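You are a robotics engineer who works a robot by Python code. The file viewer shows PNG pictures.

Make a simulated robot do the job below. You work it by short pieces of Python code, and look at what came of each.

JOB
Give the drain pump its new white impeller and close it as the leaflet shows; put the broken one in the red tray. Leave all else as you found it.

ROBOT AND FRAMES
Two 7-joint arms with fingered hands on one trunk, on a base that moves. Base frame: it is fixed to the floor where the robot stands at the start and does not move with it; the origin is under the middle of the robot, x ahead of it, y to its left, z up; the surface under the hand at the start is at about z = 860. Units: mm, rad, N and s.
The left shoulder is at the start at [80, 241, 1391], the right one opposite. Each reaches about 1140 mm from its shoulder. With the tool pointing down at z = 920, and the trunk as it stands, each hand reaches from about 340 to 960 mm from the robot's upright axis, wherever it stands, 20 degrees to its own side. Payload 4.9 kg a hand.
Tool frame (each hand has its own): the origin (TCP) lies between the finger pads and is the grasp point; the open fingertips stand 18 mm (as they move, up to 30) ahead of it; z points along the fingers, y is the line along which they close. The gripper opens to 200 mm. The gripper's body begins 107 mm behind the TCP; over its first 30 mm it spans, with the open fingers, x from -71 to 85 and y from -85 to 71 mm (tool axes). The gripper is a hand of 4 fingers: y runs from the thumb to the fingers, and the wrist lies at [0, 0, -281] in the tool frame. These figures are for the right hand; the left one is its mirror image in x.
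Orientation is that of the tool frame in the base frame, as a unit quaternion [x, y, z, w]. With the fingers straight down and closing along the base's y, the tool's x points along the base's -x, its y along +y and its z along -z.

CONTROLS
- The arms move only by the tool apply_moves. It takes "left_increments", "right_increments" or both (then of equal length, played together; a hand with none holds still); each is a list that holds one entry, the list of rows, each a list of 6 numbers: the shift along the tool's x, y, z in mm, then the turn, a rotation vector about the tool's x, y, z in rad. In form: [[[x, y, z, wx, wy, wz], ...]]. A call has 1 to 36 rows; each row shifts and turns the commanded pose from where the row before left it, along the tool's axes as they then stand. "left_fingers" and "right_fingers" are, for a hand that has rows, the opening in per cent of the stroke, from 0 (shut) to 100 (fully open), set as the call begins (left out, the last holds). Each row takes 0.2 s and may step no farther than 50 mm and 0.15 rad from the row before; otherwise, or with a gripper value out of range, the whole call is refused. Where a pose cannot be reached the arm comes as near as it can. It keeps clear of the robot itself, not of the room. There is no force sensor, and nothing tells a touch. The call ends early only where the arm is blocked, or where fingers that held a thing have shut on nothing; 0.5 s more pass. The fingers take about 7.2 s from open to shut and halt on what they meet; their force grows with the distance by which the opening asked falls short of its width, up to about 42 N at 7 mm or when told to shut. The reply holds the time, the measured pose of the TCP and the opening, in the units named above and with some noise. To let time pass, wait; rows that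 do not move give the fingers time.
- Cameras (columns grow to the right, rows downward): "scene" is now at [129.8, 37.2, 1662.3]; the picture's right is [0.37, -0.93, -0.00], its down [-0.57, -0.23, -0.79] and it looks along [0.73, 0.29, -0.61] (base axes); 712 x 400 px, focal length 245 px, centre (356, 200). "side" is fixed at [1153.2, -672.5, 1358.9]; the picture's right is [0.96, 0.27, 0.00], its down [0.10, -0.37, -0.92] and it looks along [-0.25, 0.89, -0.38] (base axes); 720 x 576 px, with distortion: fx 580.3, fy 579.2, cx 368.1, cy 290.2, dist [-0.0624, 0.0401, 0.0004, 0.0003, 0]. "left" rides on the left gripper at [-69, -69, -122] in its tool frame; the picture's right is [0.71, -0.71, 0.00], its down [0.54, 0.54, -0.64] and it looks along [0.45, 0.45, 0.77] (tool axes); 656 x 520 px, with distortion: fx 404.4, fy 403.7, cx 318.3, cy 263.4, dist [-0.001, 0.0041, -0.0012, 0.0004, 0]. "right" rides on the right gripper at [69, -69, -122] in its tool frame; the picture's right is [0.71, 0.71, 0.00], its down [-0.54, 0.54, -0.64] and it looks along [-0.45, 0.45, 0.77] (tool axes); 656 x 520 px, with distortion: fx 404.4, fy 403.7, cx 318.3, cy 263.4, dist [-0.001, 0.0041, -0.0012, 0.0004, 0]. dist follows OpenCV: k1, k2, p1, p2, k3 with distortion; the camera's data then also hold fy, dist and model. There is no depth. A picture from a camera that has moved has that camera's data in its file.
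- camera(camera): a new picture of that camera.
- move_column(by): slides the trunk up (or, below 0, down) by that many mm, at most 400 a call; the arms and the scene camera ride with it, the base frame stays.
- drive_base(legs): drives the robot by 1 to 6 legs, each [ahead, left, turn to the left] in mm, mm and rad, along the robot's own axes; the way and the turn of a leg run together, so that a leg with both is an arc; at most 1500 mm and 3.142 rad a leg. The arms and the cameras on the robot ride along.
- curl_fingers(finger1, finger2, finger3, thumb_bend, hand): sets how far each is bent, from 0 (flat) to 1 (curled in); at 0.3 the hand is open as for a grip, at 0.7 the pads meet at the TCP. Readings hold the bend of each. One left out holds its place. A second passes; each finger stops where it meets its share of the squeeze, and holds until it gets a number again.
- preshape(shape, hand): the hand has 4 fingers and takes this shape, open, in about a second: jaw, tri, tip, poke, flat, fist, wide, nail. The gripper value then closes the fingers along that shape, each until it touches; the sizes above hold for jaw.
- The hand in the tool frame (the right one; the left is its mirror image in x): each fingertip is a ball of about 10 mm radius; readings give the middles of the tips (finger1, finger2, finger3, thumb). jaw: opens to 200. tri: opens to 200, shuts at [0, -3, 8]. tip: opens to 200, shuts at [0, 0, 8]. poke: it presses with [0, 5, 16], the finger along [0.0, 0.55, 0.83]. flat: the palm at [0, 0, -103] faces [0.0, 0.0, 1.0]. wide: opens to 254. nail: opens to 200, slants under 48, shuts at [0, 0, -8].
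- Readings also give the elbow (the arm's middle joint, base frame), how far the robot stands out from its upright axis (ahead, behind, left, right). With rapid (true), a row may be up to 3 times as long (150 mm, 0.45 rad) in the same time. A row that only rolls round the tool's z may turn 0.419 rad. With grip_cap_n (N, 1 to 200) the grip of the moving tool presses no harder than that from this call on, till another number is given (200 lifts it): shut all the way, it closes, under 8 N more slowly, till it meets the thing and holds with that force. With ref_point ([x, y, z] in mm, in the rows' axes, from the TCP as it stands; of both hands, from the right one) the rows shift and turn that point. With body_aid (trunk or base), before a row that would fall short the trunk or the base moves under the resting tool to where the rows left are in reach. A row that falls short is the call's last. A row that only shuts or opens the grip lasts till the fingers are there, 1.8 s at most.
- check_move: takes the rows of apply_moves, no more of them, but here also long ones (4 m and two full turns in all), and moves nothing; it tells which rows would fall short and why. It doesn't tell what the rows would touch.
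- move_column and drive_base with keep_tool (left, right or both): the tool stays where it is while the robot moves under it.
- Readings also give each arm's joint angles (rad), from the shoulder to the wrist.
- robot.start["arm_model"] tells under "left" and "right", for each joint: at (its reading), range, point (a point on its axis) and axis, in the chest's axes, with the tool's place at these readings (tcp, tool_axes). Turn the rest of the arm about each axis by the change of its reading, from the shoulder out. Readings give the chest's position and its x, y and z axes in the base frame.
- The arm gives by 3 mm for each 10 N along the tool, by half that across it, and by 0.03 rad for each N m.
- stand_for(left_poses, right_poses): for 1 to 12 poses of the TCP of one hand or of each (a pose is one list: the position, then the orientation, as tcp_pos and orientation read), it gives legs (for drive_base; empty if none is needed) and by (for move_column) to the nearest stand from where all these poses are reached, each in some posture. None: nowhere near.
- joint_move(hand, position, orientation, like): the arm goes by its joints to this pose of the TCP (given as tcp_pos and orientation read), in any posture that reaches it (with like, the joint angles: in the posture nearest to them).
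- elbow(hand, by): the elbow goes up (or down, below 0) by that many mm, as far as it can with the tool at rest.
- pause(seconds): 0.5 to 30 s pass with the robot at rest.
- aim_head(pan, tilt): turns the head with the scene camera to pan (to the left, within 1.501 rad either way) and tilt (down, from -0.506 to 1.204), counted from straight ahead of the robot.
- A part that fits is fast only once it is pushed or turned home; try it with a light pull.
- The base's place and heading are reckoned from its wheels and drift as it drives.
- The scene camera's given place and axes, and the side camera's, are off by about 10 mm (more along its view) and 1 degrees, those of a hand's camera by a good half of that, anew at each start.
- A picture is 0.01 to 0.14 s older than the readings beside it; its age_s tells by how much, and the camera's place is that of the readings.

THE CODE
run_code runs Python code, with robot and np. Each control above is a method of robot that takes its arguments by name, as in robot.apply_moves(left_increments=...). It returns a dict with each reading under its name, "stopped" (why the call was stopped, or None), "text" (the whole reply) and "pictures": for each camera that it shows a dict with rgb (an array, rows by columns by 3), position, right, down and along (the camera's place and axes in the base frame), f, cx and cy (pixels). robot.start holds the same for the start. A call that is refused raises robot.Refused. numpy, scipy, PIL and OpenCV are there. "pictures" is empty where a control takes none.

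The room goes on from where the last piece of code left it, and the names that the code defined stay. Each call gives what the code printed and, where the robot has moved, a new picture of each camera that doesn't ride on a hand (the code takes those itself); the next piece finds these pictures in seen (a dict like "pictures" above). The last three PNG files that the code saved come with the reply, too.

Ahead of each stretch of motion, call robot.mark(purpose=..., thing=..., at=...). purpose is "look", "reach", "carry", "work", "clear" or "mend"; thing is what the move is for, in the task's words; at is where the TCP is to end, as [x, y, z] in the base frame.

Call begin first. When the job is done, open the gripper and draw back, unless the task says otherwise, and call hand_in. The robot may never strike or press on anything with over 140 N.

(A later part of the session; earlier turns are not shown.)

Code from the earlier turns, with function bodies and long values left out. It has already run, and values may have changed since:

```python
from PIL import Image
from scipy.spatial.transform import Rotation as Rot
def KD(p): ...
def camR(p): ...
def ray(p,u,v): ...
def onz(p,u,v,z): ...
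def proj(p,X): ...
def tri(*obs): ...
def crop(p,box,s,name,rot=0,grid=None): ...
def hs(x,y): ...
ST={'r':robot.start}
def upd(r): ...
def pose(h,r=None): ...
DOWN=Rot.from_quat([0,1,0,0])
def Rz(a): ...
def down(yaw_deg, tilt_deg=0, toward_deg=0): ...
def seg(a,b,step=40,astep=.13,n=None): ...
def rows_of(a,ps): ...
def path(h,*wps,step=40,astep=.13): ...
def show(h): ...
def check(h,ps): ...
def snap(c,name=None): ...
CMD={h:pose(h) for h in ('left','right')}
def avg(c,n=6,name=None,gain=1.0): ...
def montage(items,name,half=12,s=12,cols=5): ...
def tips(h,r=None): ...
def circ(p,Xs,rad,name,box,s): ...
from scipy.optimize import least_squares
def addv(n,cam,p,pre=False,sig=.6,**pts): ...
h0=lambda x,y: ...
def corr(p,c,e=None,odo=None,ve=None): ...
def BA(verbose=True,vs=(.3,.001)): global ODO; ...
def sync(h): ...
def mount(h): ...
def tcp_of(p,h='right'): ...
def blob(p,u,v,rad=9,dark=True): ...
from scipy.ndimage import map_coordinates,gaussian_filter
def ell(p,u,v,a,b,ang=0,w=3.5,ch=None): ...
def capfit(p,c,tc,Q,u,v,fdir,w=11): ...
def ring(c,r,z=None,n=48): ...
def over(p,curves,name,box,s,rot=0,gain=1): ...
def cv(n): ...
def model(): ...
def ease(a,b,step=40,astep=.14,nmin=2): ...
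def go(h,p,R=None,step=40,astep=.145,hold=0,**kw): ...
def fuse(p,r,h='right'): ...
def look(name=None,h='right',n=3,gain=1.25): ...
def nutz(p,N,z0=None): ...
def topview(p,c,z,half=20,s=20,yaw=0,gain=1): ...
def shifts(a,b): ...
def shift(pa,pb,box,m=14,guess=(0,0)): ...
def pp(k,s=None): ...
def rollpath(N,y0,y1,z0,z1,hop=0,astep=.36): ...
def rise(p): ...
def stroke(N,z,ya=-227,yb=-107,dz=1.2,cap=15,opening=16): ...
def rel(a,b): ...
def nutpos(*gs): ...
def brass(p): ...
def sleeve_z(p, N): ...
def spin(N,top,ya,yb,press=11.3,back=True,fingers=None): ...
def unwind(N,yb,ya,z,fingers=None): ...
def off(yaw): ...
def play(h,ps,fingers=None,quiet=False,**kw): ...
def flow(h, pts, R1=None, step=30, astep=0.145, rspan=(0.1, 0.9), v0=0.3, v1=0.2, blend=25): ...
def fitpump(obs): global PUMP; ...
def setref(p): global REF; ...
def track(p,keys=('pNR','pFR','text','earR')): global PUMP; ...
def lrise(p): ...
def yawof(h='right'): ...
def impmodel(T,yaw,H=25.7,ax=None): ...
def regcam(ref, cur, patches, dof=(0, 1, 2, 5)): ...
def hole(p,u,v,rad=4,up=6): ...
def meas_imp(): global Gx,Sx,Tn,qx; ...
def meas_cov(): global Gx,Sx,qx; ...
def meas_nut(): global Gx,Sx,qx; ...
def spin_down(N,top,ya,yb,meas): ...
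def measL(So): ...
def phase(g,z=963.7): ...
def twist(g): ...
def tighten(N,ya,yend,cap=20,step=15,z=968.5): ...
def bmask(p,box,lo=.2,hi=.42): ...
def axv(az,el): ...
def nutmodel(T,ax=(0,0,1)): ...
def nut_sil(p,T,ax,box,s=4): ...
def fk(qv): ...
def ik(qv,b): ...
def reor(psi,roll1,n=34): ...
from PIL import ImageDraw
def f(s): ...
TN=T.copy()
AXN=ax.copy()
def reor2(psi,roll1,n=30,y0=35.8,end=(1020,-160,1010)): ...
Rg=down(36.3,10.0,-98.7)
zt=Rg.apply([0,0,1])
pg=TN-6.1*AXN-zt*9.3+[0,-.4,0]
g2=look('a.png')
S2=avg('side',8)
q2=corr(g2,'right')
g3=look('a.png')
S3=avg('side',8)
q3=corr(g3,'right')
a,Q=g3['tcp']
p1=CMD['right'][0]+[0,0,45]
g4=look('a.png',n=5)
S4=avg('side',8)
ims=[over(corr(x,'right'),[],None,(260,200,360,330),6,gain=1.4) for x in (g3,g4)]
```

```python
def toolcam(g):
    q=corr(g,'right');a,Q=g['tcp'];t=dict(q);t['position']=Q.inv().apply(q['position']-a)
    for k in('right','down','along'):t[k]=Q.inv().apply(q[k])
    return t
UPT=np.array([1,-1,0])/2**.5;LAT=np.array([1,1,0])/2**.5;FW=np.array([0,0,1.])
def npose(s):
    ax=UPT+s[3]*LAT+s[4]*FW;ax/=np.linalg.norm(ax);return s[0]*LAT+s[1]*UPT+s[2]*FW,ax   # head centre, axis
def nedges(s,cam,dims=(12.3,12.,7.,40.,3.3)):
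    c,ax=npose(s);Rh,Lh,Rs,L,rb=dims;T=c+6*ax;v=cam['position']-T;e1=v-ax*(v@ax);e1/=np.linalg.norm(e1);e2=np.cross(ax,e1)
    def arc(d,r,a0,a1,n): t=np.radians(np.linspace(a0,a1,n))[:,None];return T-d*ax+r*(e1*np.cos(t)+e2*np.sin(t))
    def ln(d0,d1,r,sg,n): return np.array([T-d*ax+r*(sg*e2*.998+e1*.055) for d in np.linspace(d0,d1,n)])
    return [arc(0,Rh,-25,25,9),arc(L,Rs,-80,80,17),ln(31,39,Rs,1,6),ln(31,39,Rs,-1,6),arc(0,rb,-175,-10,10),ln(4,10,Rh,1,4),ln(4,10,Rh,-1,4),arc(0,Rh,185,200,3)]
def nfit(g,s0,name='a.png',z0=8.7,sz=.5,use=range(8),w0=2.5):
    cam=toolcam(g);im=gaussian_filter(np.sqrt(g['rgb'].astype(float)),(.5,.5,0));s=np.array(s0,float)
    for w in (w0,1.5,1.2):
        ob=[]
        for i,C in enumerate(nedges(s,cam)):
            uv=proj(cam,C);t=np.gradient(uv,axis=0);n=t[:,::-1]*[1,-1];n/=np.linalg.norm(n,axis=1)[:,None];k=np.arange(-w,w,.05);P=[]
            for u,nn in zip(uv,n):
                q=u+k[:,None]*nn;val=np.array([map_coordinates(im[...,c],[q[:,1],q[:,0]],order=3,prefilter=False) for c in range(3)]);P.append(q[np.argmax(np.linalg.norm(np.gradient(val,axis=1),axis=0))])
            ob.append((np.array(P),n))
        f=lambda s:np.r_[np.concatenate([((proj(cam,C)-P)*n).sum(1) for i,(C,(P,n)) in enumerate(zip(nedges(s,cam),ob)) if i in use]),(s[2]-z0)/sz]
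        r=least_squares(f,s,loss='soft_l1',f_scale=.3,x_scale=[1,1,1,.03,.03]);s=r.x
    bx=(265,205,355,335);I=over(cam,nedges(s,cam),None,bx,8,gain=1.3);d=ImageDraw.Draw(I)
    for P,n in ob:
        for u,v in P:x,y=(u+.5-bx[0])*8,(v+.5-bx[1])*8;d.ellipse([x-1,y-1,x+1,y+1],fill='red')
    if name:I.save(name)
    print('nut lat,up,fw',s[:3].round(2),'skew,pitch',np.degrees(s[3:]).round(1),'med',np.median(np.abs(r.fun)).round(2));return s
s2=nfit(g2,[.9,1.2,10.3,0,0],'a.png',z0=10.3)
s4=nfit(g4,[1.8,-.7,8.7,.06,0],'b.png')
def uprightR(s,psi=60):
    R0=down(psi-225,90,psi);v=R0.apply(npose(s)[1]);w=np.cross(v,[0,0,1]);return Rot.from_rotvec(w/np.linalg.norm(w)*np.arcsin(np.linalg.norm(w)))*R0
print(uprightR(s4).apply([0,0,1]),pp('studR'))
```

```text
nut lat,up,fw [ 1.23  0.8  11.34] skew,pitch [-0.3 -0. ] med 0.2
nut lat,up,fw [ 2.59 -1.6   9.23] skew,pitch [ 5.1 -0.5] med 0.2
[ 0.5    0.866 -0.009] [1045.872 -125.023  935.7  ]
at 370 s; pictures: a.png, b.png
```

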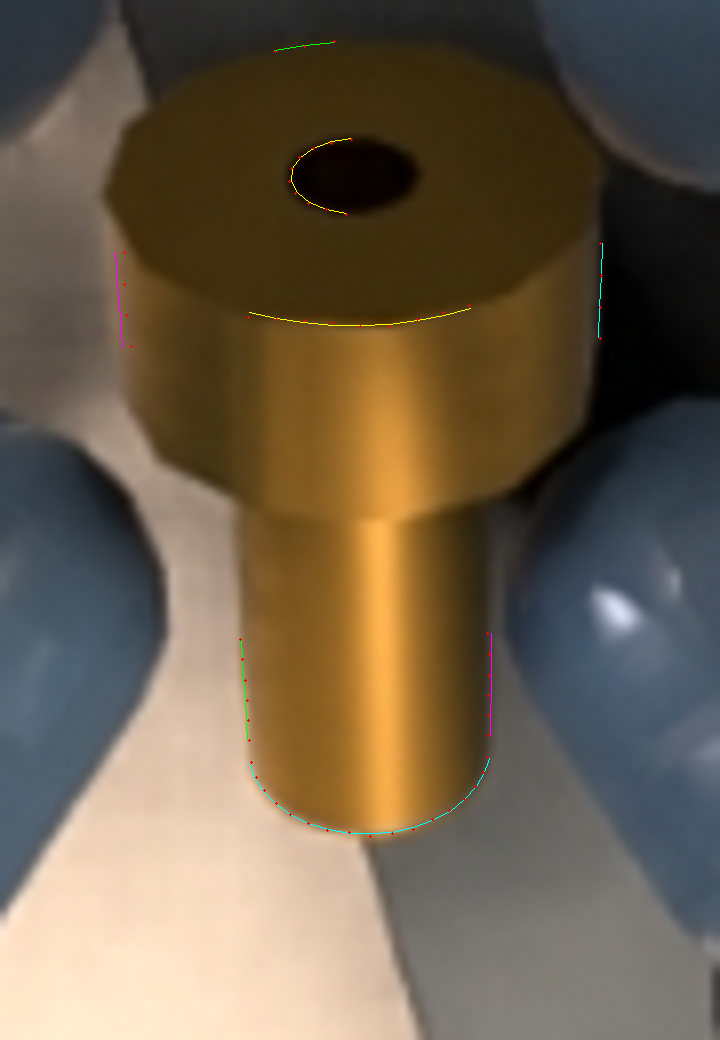

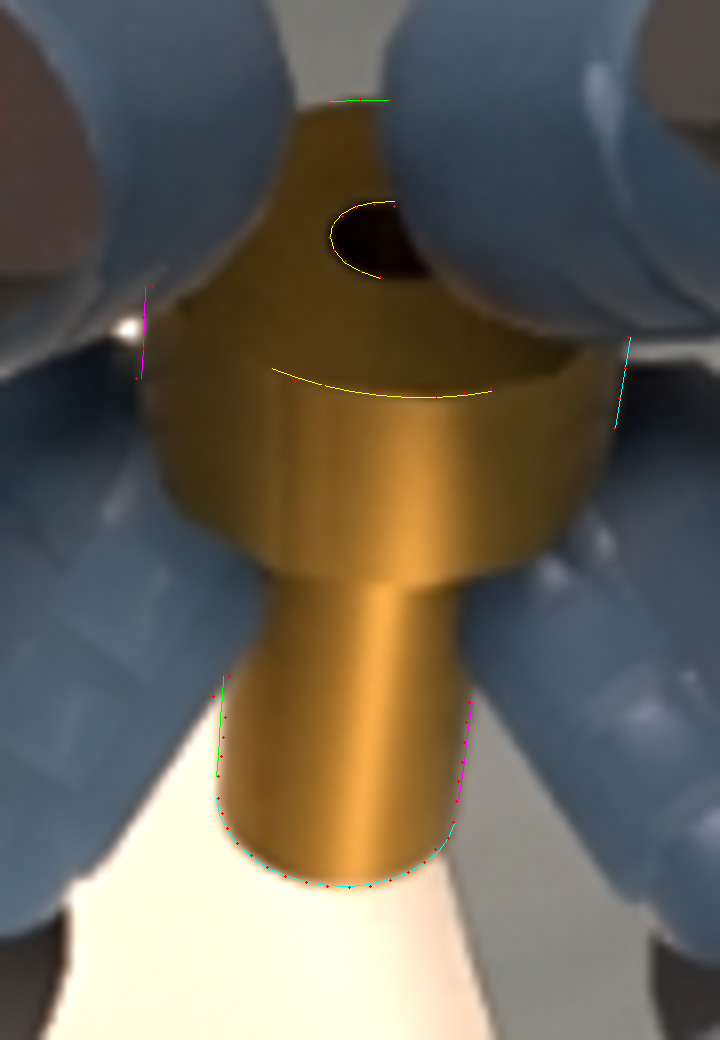

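```python
Rf=uprightR(s4);c,axn=npose(s4);Et=c-34*axn;STUD=pp('studR').copy();dirv=np.array([.5,.866,0])
pend=STUD-8*dirv+[0,0,20]-Rf.apply(Et)
def carry_path(n):
    a=CMD['right'][0];k=np.arange(n);v=np.minimum(np.minimum(.25+k*.25,.15+(n-1-k)*.17),1);ss=np.cumsum(v)/v.sum();out=[]
    dR=(down(-165,90,60).inv()*Rf).as_rotvec()
    for s in ss:
        y=36.3+(-165-36.3)*s;t=np.clip((s-.12)/.88,0,1);t=t**1.25
        p=a+(pend-a)*[t,t**1.5,1-(1-s)**2]+np.array([0,-22,6])*np.sin(np.pi*t)
        out.append((p,Rot.from_rotvec((down(0,90*t,60)*DOWN.inv()).as_rotvec()+(down(0,10.*max(0,1-s*3),-98.7)*DOWN.inv()).as_rotvec())*down(y)*Rot.from_rotvec(dR*s)))
    return out
ps=carry_path(36);rw=np.array(rows_of(CMD['right'],ps));print(np.linalg.norm(rw[:,:3],axis=1).max(),np.linalg.norm(rw[:,3:],axis=1).round(3))
qv=np.array(ST['r']['right_joint angles'])
for i,b in enumerate(ps):
    qv=ik(qv,b)
    if i%4==3: print(b[0].round(),'cam',(b[0]+b[1].apply([87,-87,-122])).round(),'wrist',(b[0]+b[1].apply([0,0,-281])).round(),qv.round(2),fk(qv)[2][3].round())
check('right',ps)
```

```text
6.027938223601578 [0.027 0.054 0.081 0.108 0.108 0.112 0.118 0.12  0.122 0.123 0.124 0.125 0.119 0.119 0.119 0.12  0.121 0.121 0.122 0.122 0.123 0.123 0.124 0.124 0.124 0.125
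 0.125 0.126 0.126 0.126 0.127 0.105 0.084 0.062 0.041 0.019]
[ 898. -109.  942.] cam [ 850. -204. 1079.] wrist [ 903.  -72. 1220.] [ 0.5   1.29 -1.64  1.53  1.25 -1.61 -0.88] [ 667. -410. 1265.]
[ 905. -113.  955.] cam [ 809. -195. 1074.] wrist [ 896. -114. 1236.] [ 0.59  1.23 -1.57  1.61  1.21 -1.56 -0.5 ] [ 643. -444. 1243.]
[ 920. -122.  968.] cam [ 788. -182. 1063.] wrist [ 884. -184. 1240.] [ 0.73  1.12 -1.47  1.69  1.17 -1.45 -0.18] [ 598. -482. 1201.]
[ 938. -131.  979.] cam [ 791. -158. 1066.] wrist [ 874. -241. 1229.] [ 0.83  0.99 -1.38  1.72  1.14 -1.35  0.11] [ 555. -496. 1155.]
[ 958. -139.  987.] cam [ 814. -142. 1083.] wrist [ 867. -295. 1202.] [ 0.91  0.85 -1.29  1.71  1.16 -1.25  0.35] [ 513. -488. 1105.]
[ 980. -144.  992.] cam [ 852. -145. 1108.] wrist [ 865. -339. 1158.] [ 0.93  0.71 -1.17  1.64  1.26 -1.13  0.54] [ 481. -463. 1062.]
[1002. -144.  994.] cam [ 897. -172. 1128.] wrist [ 871. -369. 1097.] [ 0.9   0.6  -1.05  1.52  1.47 -1.03  0.67] [ 466. -430. 1034.]
[1025. -140.  992.] cam [ 944. -217. 1125.] wrist [ 885. -382. 1026.] [ 0.8   0.55 -0.92  1.33  1.78 -0.98  0.72] [ 471. -401. 1022.]
[1035. -139.  991.] cam [ 965. -238. 1115.] wrist [ 894. -382.  994.] [ 0.73  0.54 -0.85  1.22  1.95 -0.99  0.73] [ 481. -389. 1023.]
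every row is in reach
right fingertips at the last pose, as now bent (base frame): [[1049.0, -139.0, 1003.0], [1053.0, -142.0, 977.0], [1029.0, -128.0, 977.0], [1027.0, -127.0, 1002.0]]
at 370 s; pictures: scene, side
```

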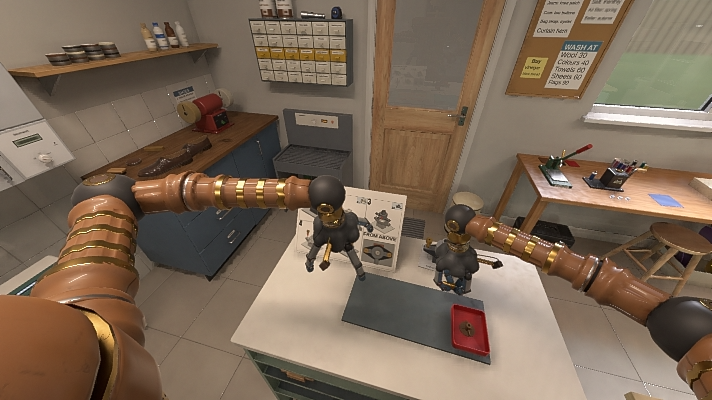

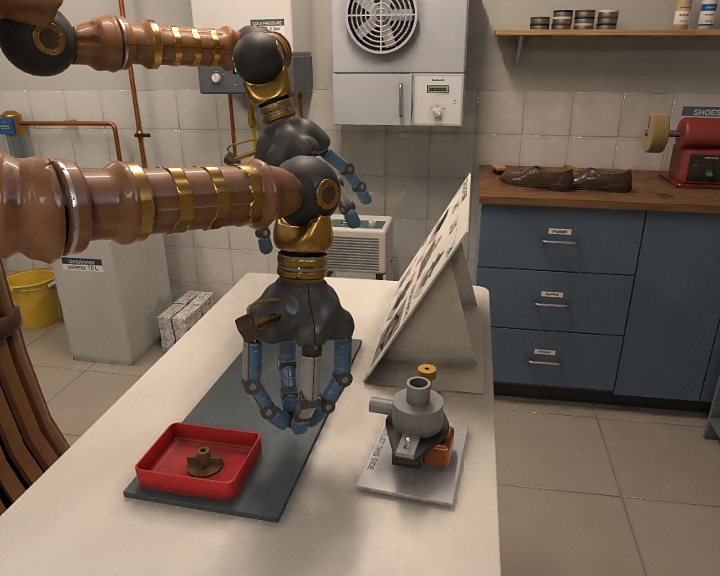

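```python
robot.mark(purpose='carry',thing='right thumb nut',at=[float(v) for v in (STUD-[0,0,7]-Rf.apply(Et)).round()])
play('right',ps)
g5=look('a.png',n=6);S5=avg('side',10);print(g5['tips'],ST['r']['right_elbow'])
s5=nfit(g5,s4,'b.png')
crop(S5,(340,370,470,500),8,'c.png')
```

```text
right t 377.3 pos [1034.6 -140.2  992.2] err [-0.298 -1.629  1.063] rerr [ 0.005 -0.001 -0.003] w 19.9 q [0.749, 0.538, -0.871, 1.237, 1.953, -0.986, 0.731]
tcp [1034.91 -139.83  992.21] err [ 0.01 -1.26  1.07] rerr [ 5.2 -1.5 -2.2]
[[ 17.3   0.4   6.7]
 [  1.2  22.4   7.2]
 [-17.8   1.4   6.9]
 [  0.6 -17.5   7.3]] [477.6, -390.8, 1020.1]
nut lat,up,fw [ 2.84 -1.1   8.83] skew,pitch [ 3.6 -0.3] med 0.21
at 377 s; pictures: scene, side, a.png, b.png, c.png
```

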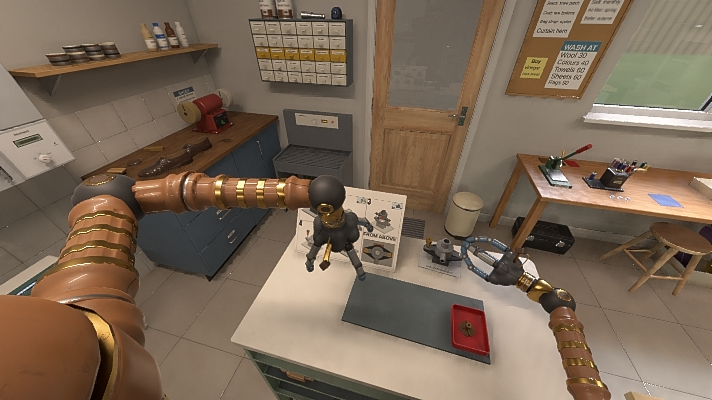

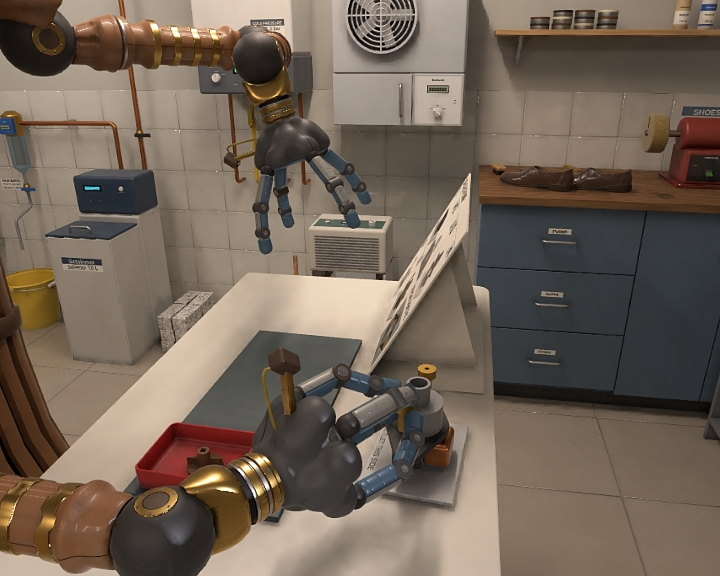

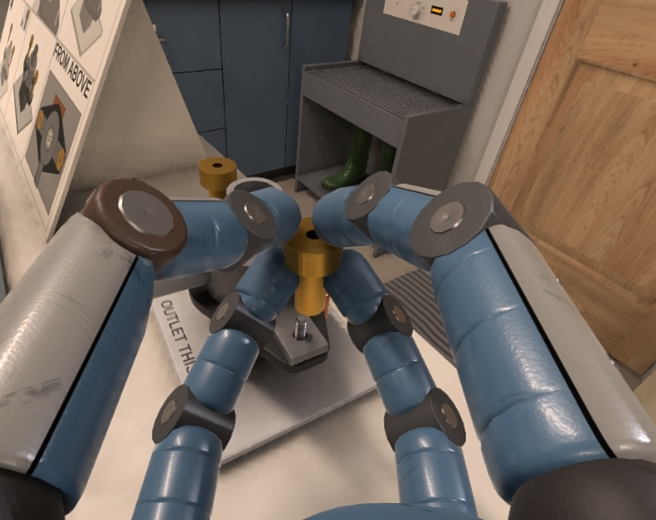

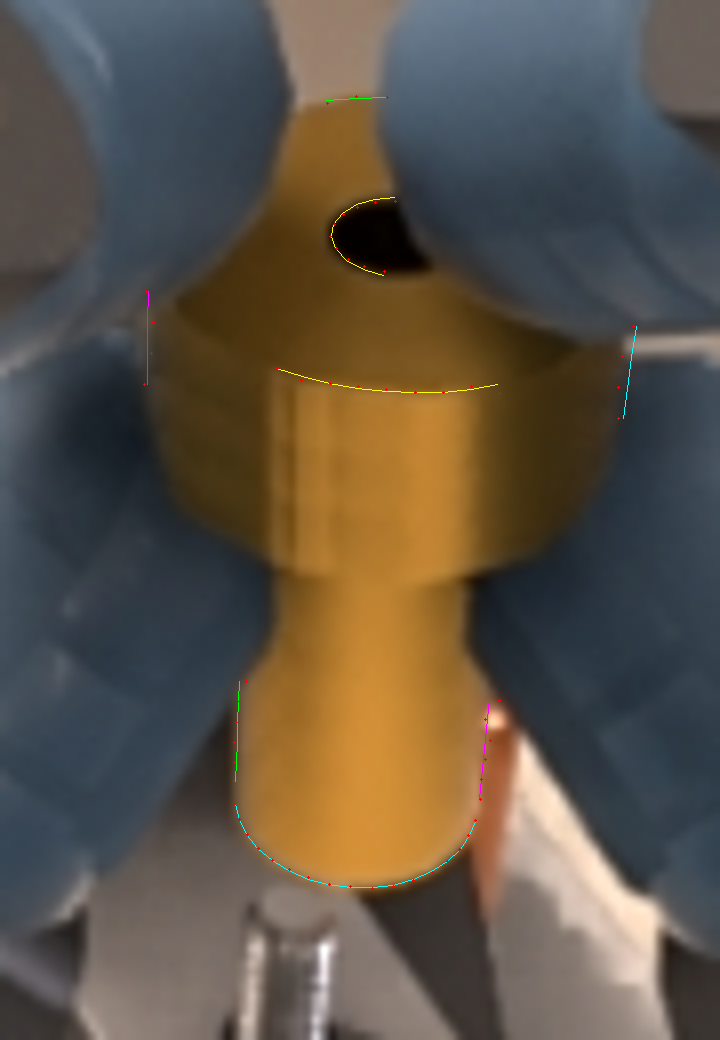

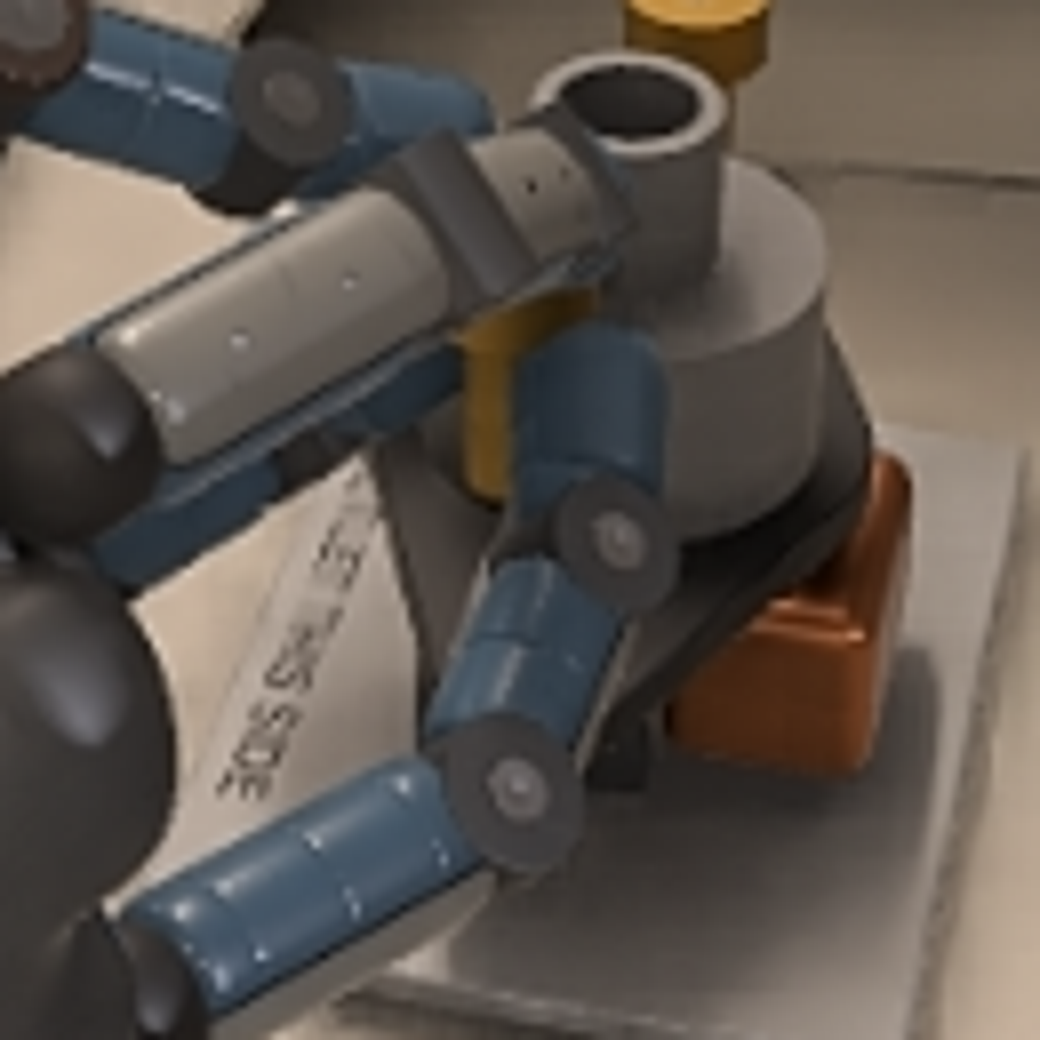

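```python
q5=corr(g5,'right');a,Q=g5['tcp'];c,axn=npose(s5);Ew=a+Q.apply(c-34*axn);aw=Q.apply(axn);print(Ew,aw)
def rg(c,r):t=np.linspace(0,2*np.pi,41);return np.array(c)+r*np.c_[np.cos(t),np.sin(t),0*t]
st=lambda X:[rg(X,3),rg([X[0],X[1],923],3),rg([X[0],X[1],923],4.3)]
i1=over(q5,st(STUD),None,(285,305,320,350),16,gain=1.3);i2=over(q5,[],None,(285,305,320,350),16,gain=1.3)
Image.fromarray(np.hstack([np.array(i1),np.array(i2)])).save('a.png')
q4S=corr(S4,'side');q5S=corr(S5,'side')
i1=over(q4S,st(STUD),None,(396,430,422,460),20,gain=1.3);i2=over(q4S,[],None,(396,430,422,460),20,gain=1.3)
Image.fromarray(np.hstack([np.array(i1),np.array(i2)])).save('b.png')
over(q5S,[rg(Ew,7),rg(Ew+28*aw,7),rg(Ew+28*aw,12.3),rg(Ew+40*aw,12.3)],'c.png',(385,395,425,440),20,gain=1.5)
print(proj(q5,STUD),proj(q4S,STUD))
```

```text
[1042.652 -134.052  957.339] [-0.023  0.011  1.   ]
[[302.806 320.035]] [[407.698 438.573]]
at 377 s; pictures: a.png, b.png, c.png
```

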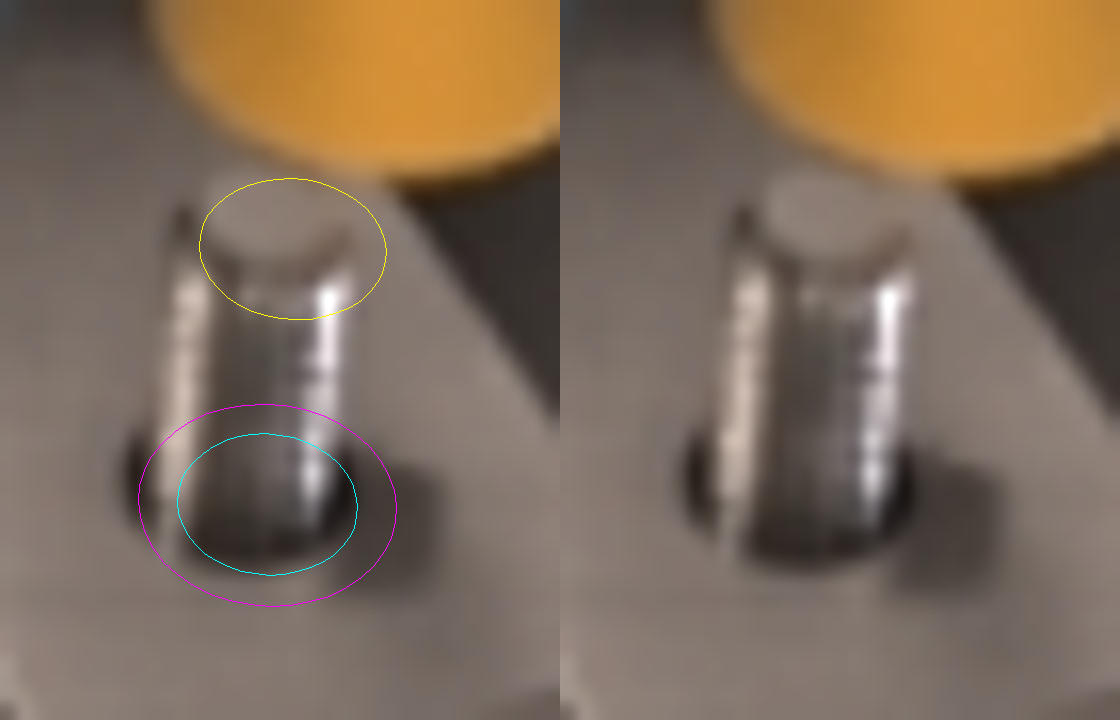

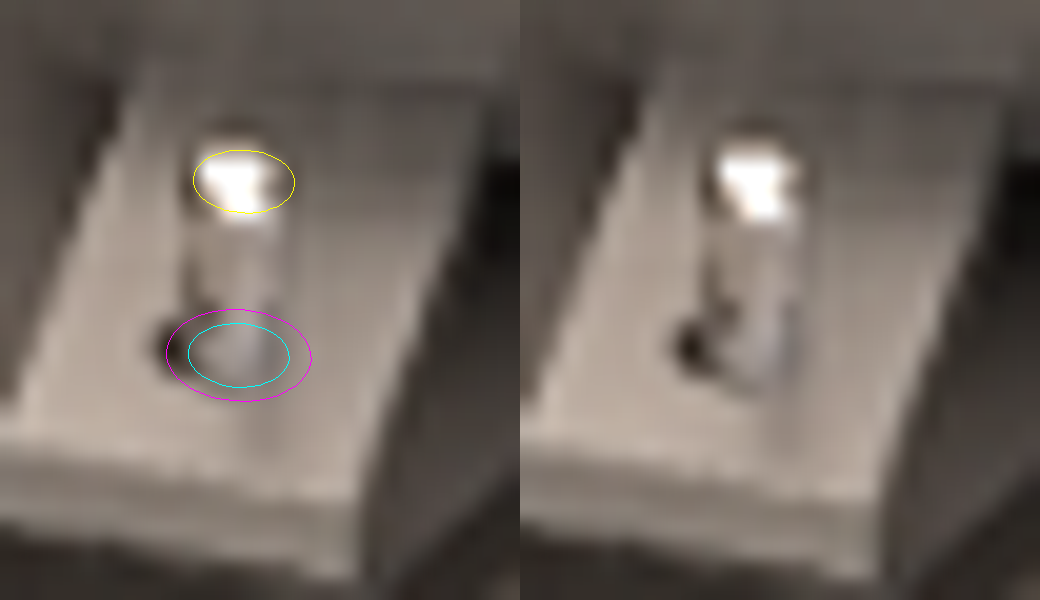

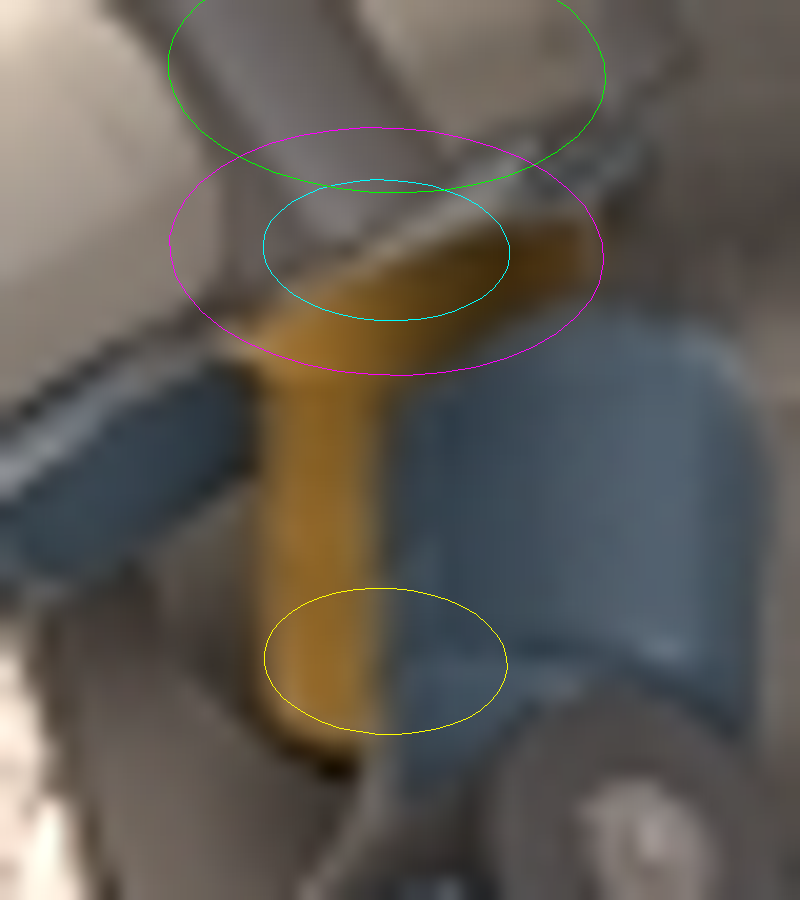

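```python
Xs,res=tri((q5,301.06,317.94),(q4S,407.4,438.0));print(Xs,res,onz(q5,301.06,317.94,936))
STUD=np.array([1045.5,-123.65,936.2])
Rf=uprightR(s5);Et=c-34*axn
err=g5['tcp'][0]-CMD['right'][0]
p1=STUD+[0,0,3.6]-Rf.apply(Et)-.6*err
play('right',flow('right',[p1+[0,0,7],p1],Rf,step=7,rspan=(0,.6)))
g6=look(n=6);S6=avg('side',10)
s6=nfit(g6,s5,'b.png',z0=8.8,sz=.2)
def rep(g,s,S,tag=''):
    q=corr(g,'right');a,Q=g['tcp'];c,axn=npose(s);Ew=a+Q.apply(c-34*axn);aw=Q.apply(axn);print('end',Ew.round(2),'rel',(Ew-STUD).round(2),'axis',aw.round(3))
    cv=[rg(STUD,3),rg([*STUD[:2],923],3),rg(Ew,7),rg([*Ew[:2],923],3)]
    i1=over(q,cv,None,(287,295,327,345),14,gain=1.4);i2=over(q,[],None,(287,295,327,345),14,gain=1.4)
    Image.fromarray(np.hstack([np.array(i1),np.array(i2)])).save('a.png')
    over(corr(S,'side'),[rg(Ew,7),rg(Ew+28*aw,7),rg(Ew+28*aw,12.3),rg(Ew+40*aw,12.3),rg(STUD,3)],'c.png',(385,405,430,455),18,gain=1.5)
    return Ew
E6=rep(g6,s6,S6)
```

```text
[1045.428 -123.845  935.883] [0.3, 0.3] [1045.596 -123.604  936.   ]
right t 378.8 pos [1038.4 -129.3  974.9] err [-0.172 -0.217  0.772] rerr [ 0.002 -0.002 -0.002] w 20.0 q [0.712, 0.538, -0.857, 1.19, 1.974, -0.983, 0.71]
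tcp [1038.71 -128.86  974.66] err [0.14 0.23 0.53] rerr [ 2.5 -0.9 -0.4]
nut lat,up,fw [ 2.78 -1.09  8.82] skew,pitch [ 3.4 -0. ] med 0.22
end [1045.63 -122.76  939.72] rel [0.13 0.89 3.52] axis [-0.001  0.003  1.   ]
at 379 s; pictures: scene, side, b.png, a.png, c.png
```

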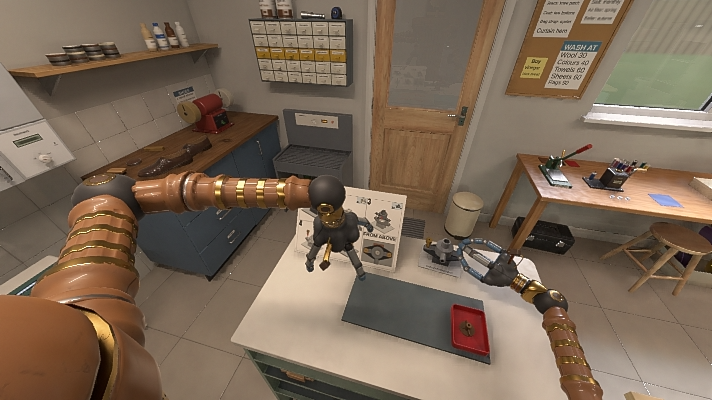

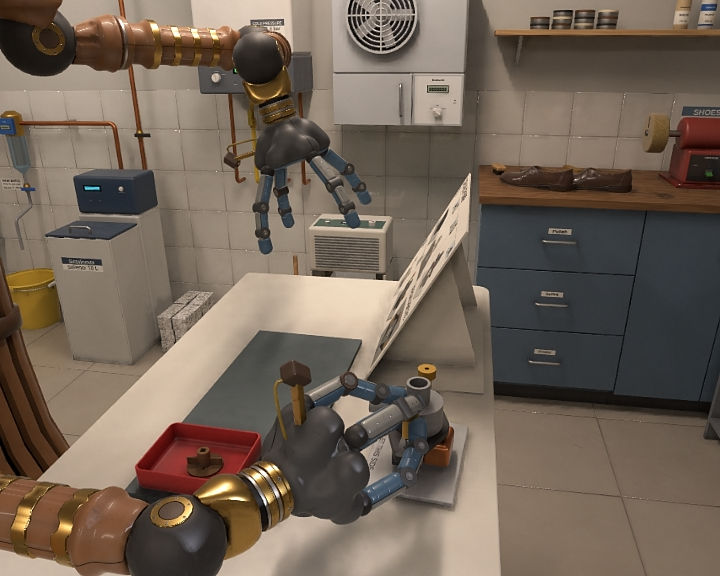

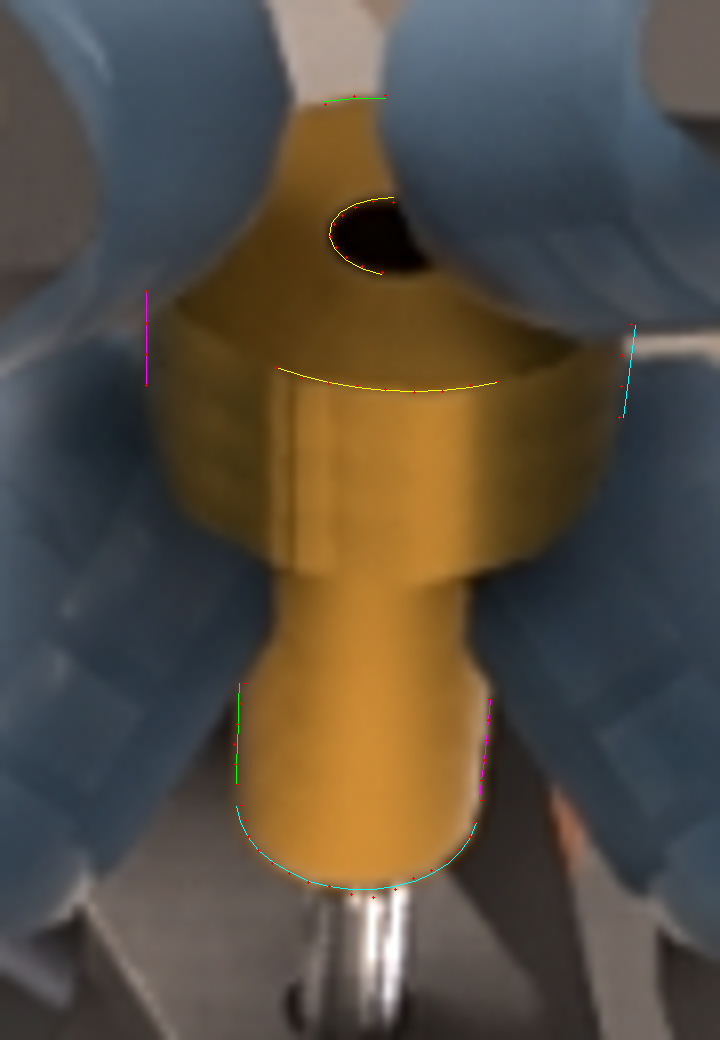

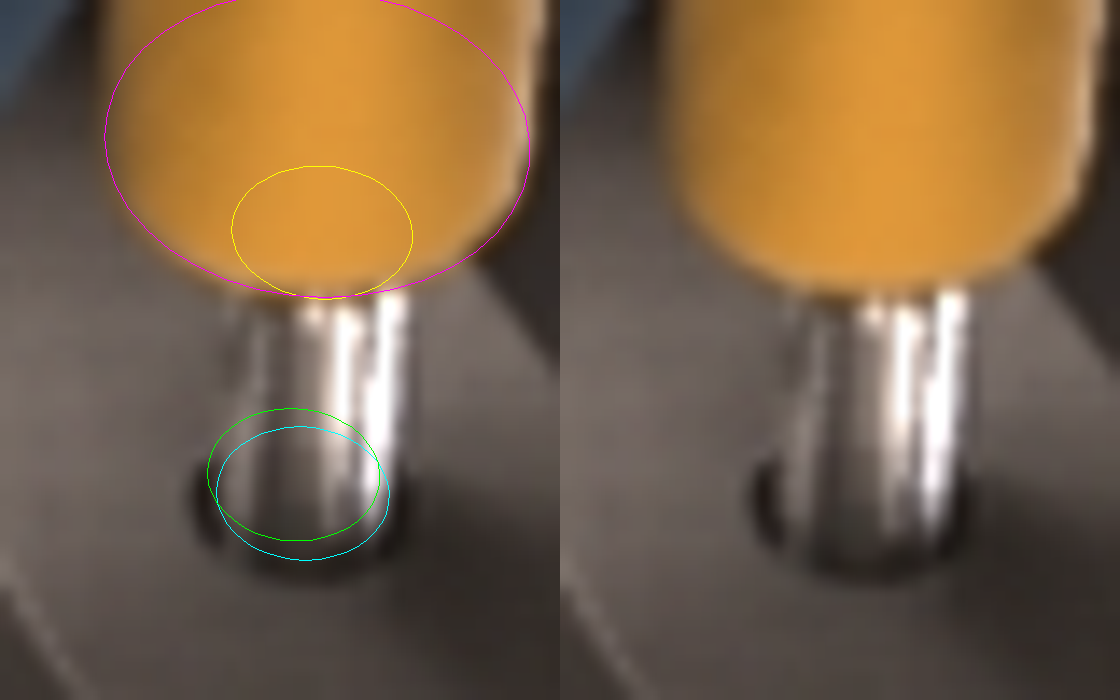

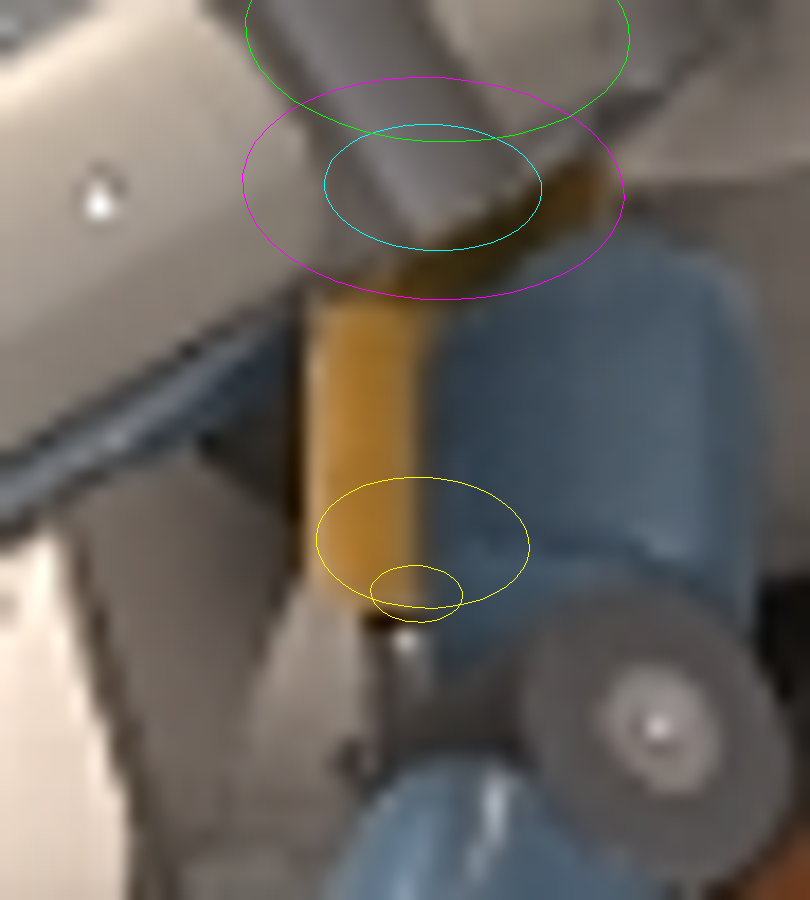

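```python
go('right',CMD['right'][0]+[.2,-.35,-6.7],step=2.5)
g7=look(n=6);S7=avg('side',10)
s7=nfit(g7,s6,'b.png',z0=8.8,sz=.2);print(g7['tips'])
E7=rep(g7,s7,S7)
```

```text
right t 380.3 pos [1037.5 -131.   968.4] err [-1.272 -1.567  0.972] rerr [ 0.001 -0.002 -0.005] w 19.9 q [0.709, 0.532, -0.852, 1.176, 1.977, -0.988, 0.691]
tcp [1037.82 -130.57  968.01] err [-0.95 -1.14  0.58] rerr [ 1.7 -2.4 -1.9]
nut lat,up,fw [ 2.87 -1.07  8.82] skew,pitch [ 2.8 -0.8] med 0.24
[[ 17.3   0.4   6.7]
 [  1.2  22.4   7.2]
 [-17.8   1.4   6.9]
 [ -0.2 -17.1   6.7]]
end [1045.44 -124.35  933.11] rel [-0.06 -0.7  -3.09] axis [-0.019 -0.002  1.   ]
at 380 s; pictures: scene, side, b.png, a.png, c.png
```

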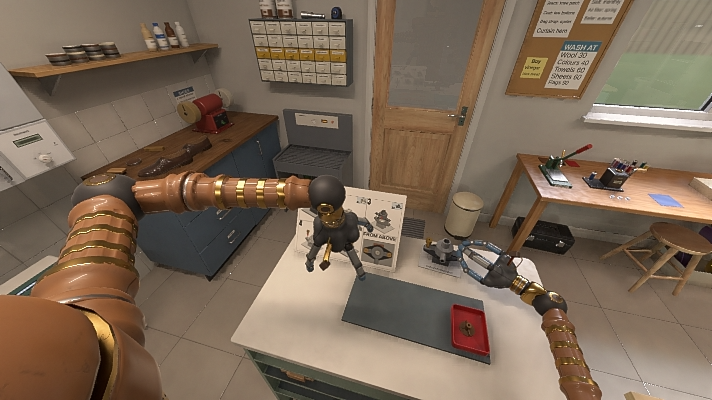

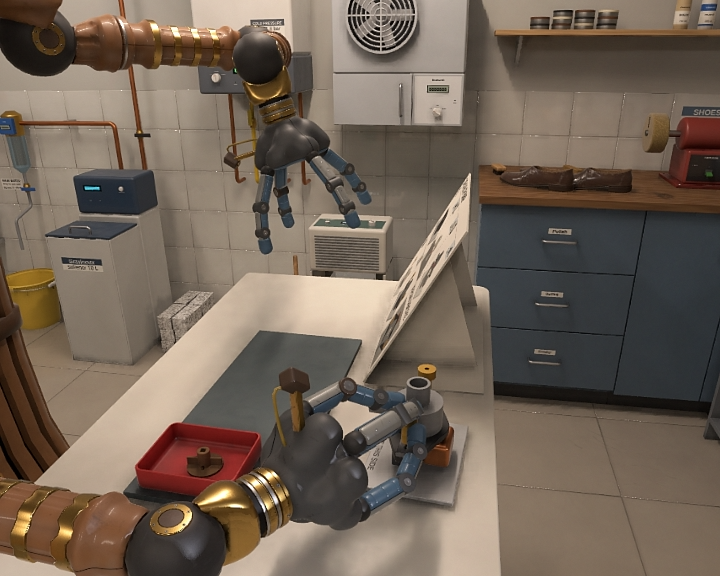

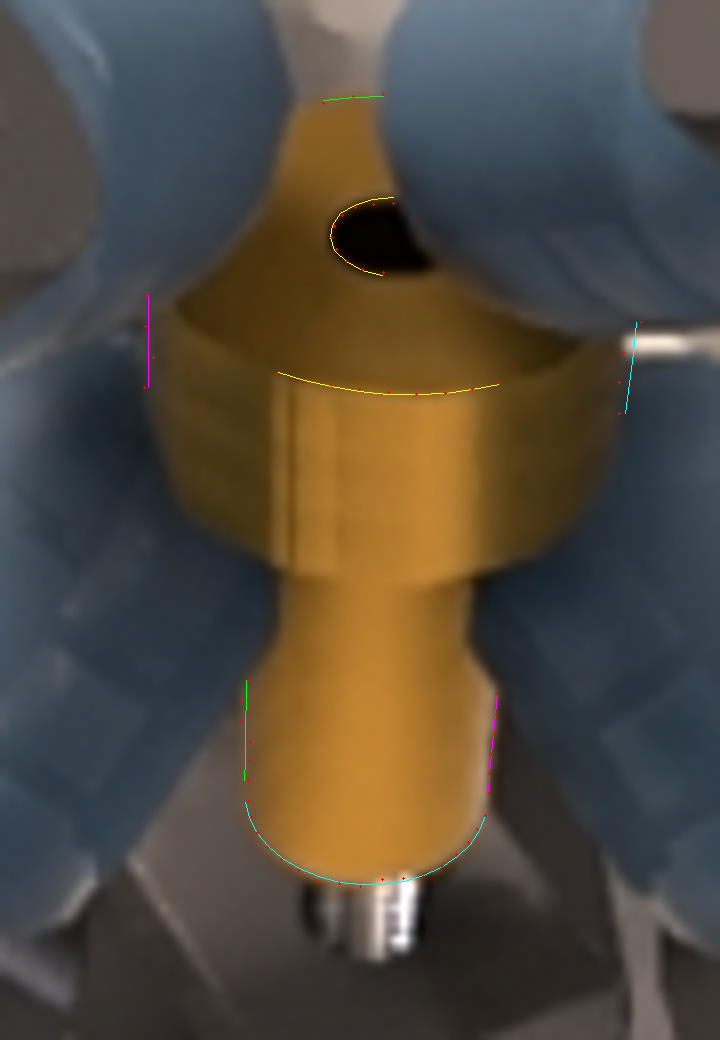

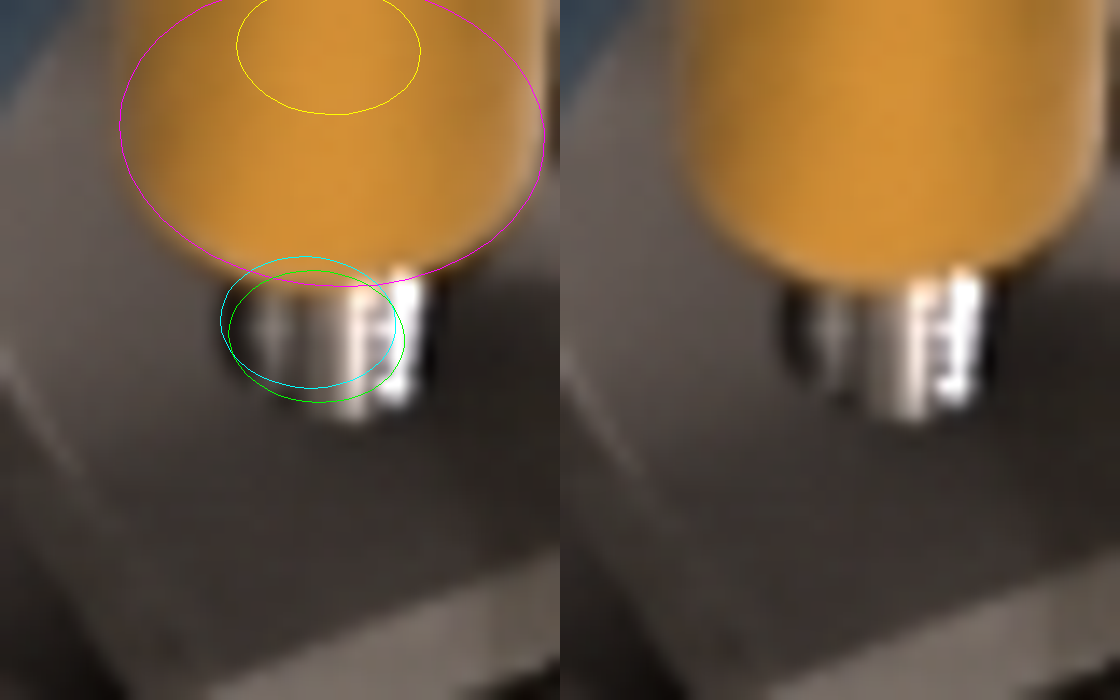

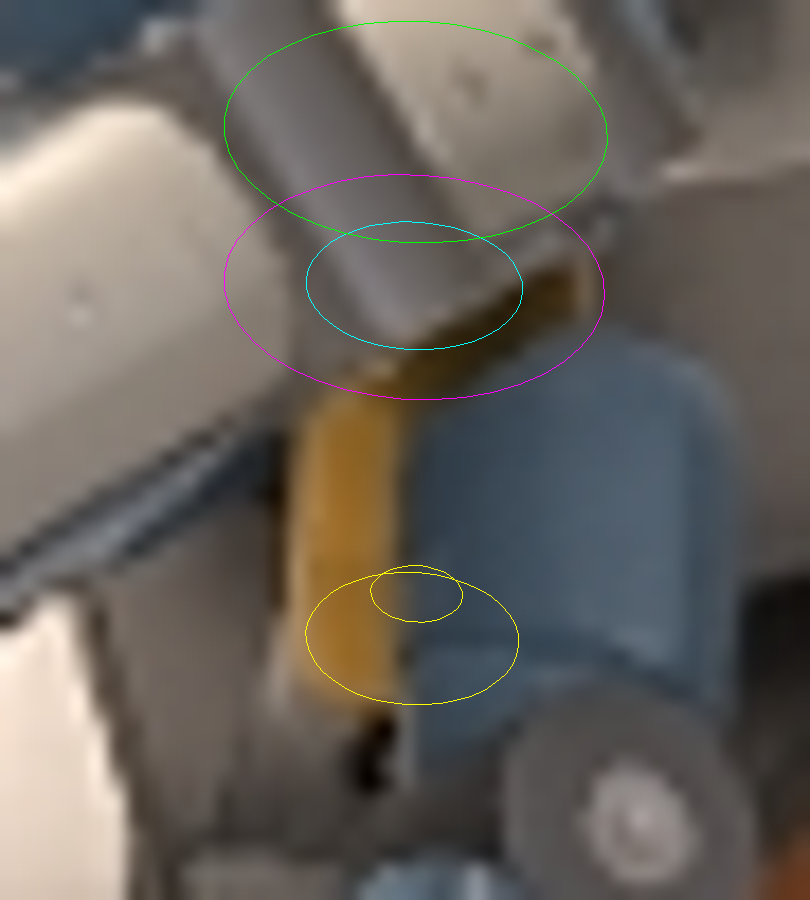

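```python
ims=[topview(corr(x,'right'),STUD,923,30,8,yaw=np.radians(60),gain=1.5) for x in (g5,g6,g7)]
Image.fromarray(np.hstack(ims)).save('a.png')
ims=[np.array(over(corr(x,'side'),[],None,(365,370,460,480),5,gain=1.4)) for x in (S4,S6,S7)]
Image.fromarray(np.hstack(ims)).save('b.png')
Image.fromarray(g7['rgb']).resize((1312,1040),Image.BICUBIC).save('c.png')
for x in (S4,S6,S7): track(x,('pFR','inlet','nutL'))
```

```text
pump [ 10.67 -67.96] yaw 0.12 ['pFR', 'inlet'] res 0.21
pump [ 10.62 -67.68] yaw 0.1 ['pFR', 'inlet'] res 0.24
pump [ 10.56 -67.75] yaw 0.15 ['pFR', 'inlet'] res 0.27
at 380 s; pictures: a.png, b.png, c.png
```

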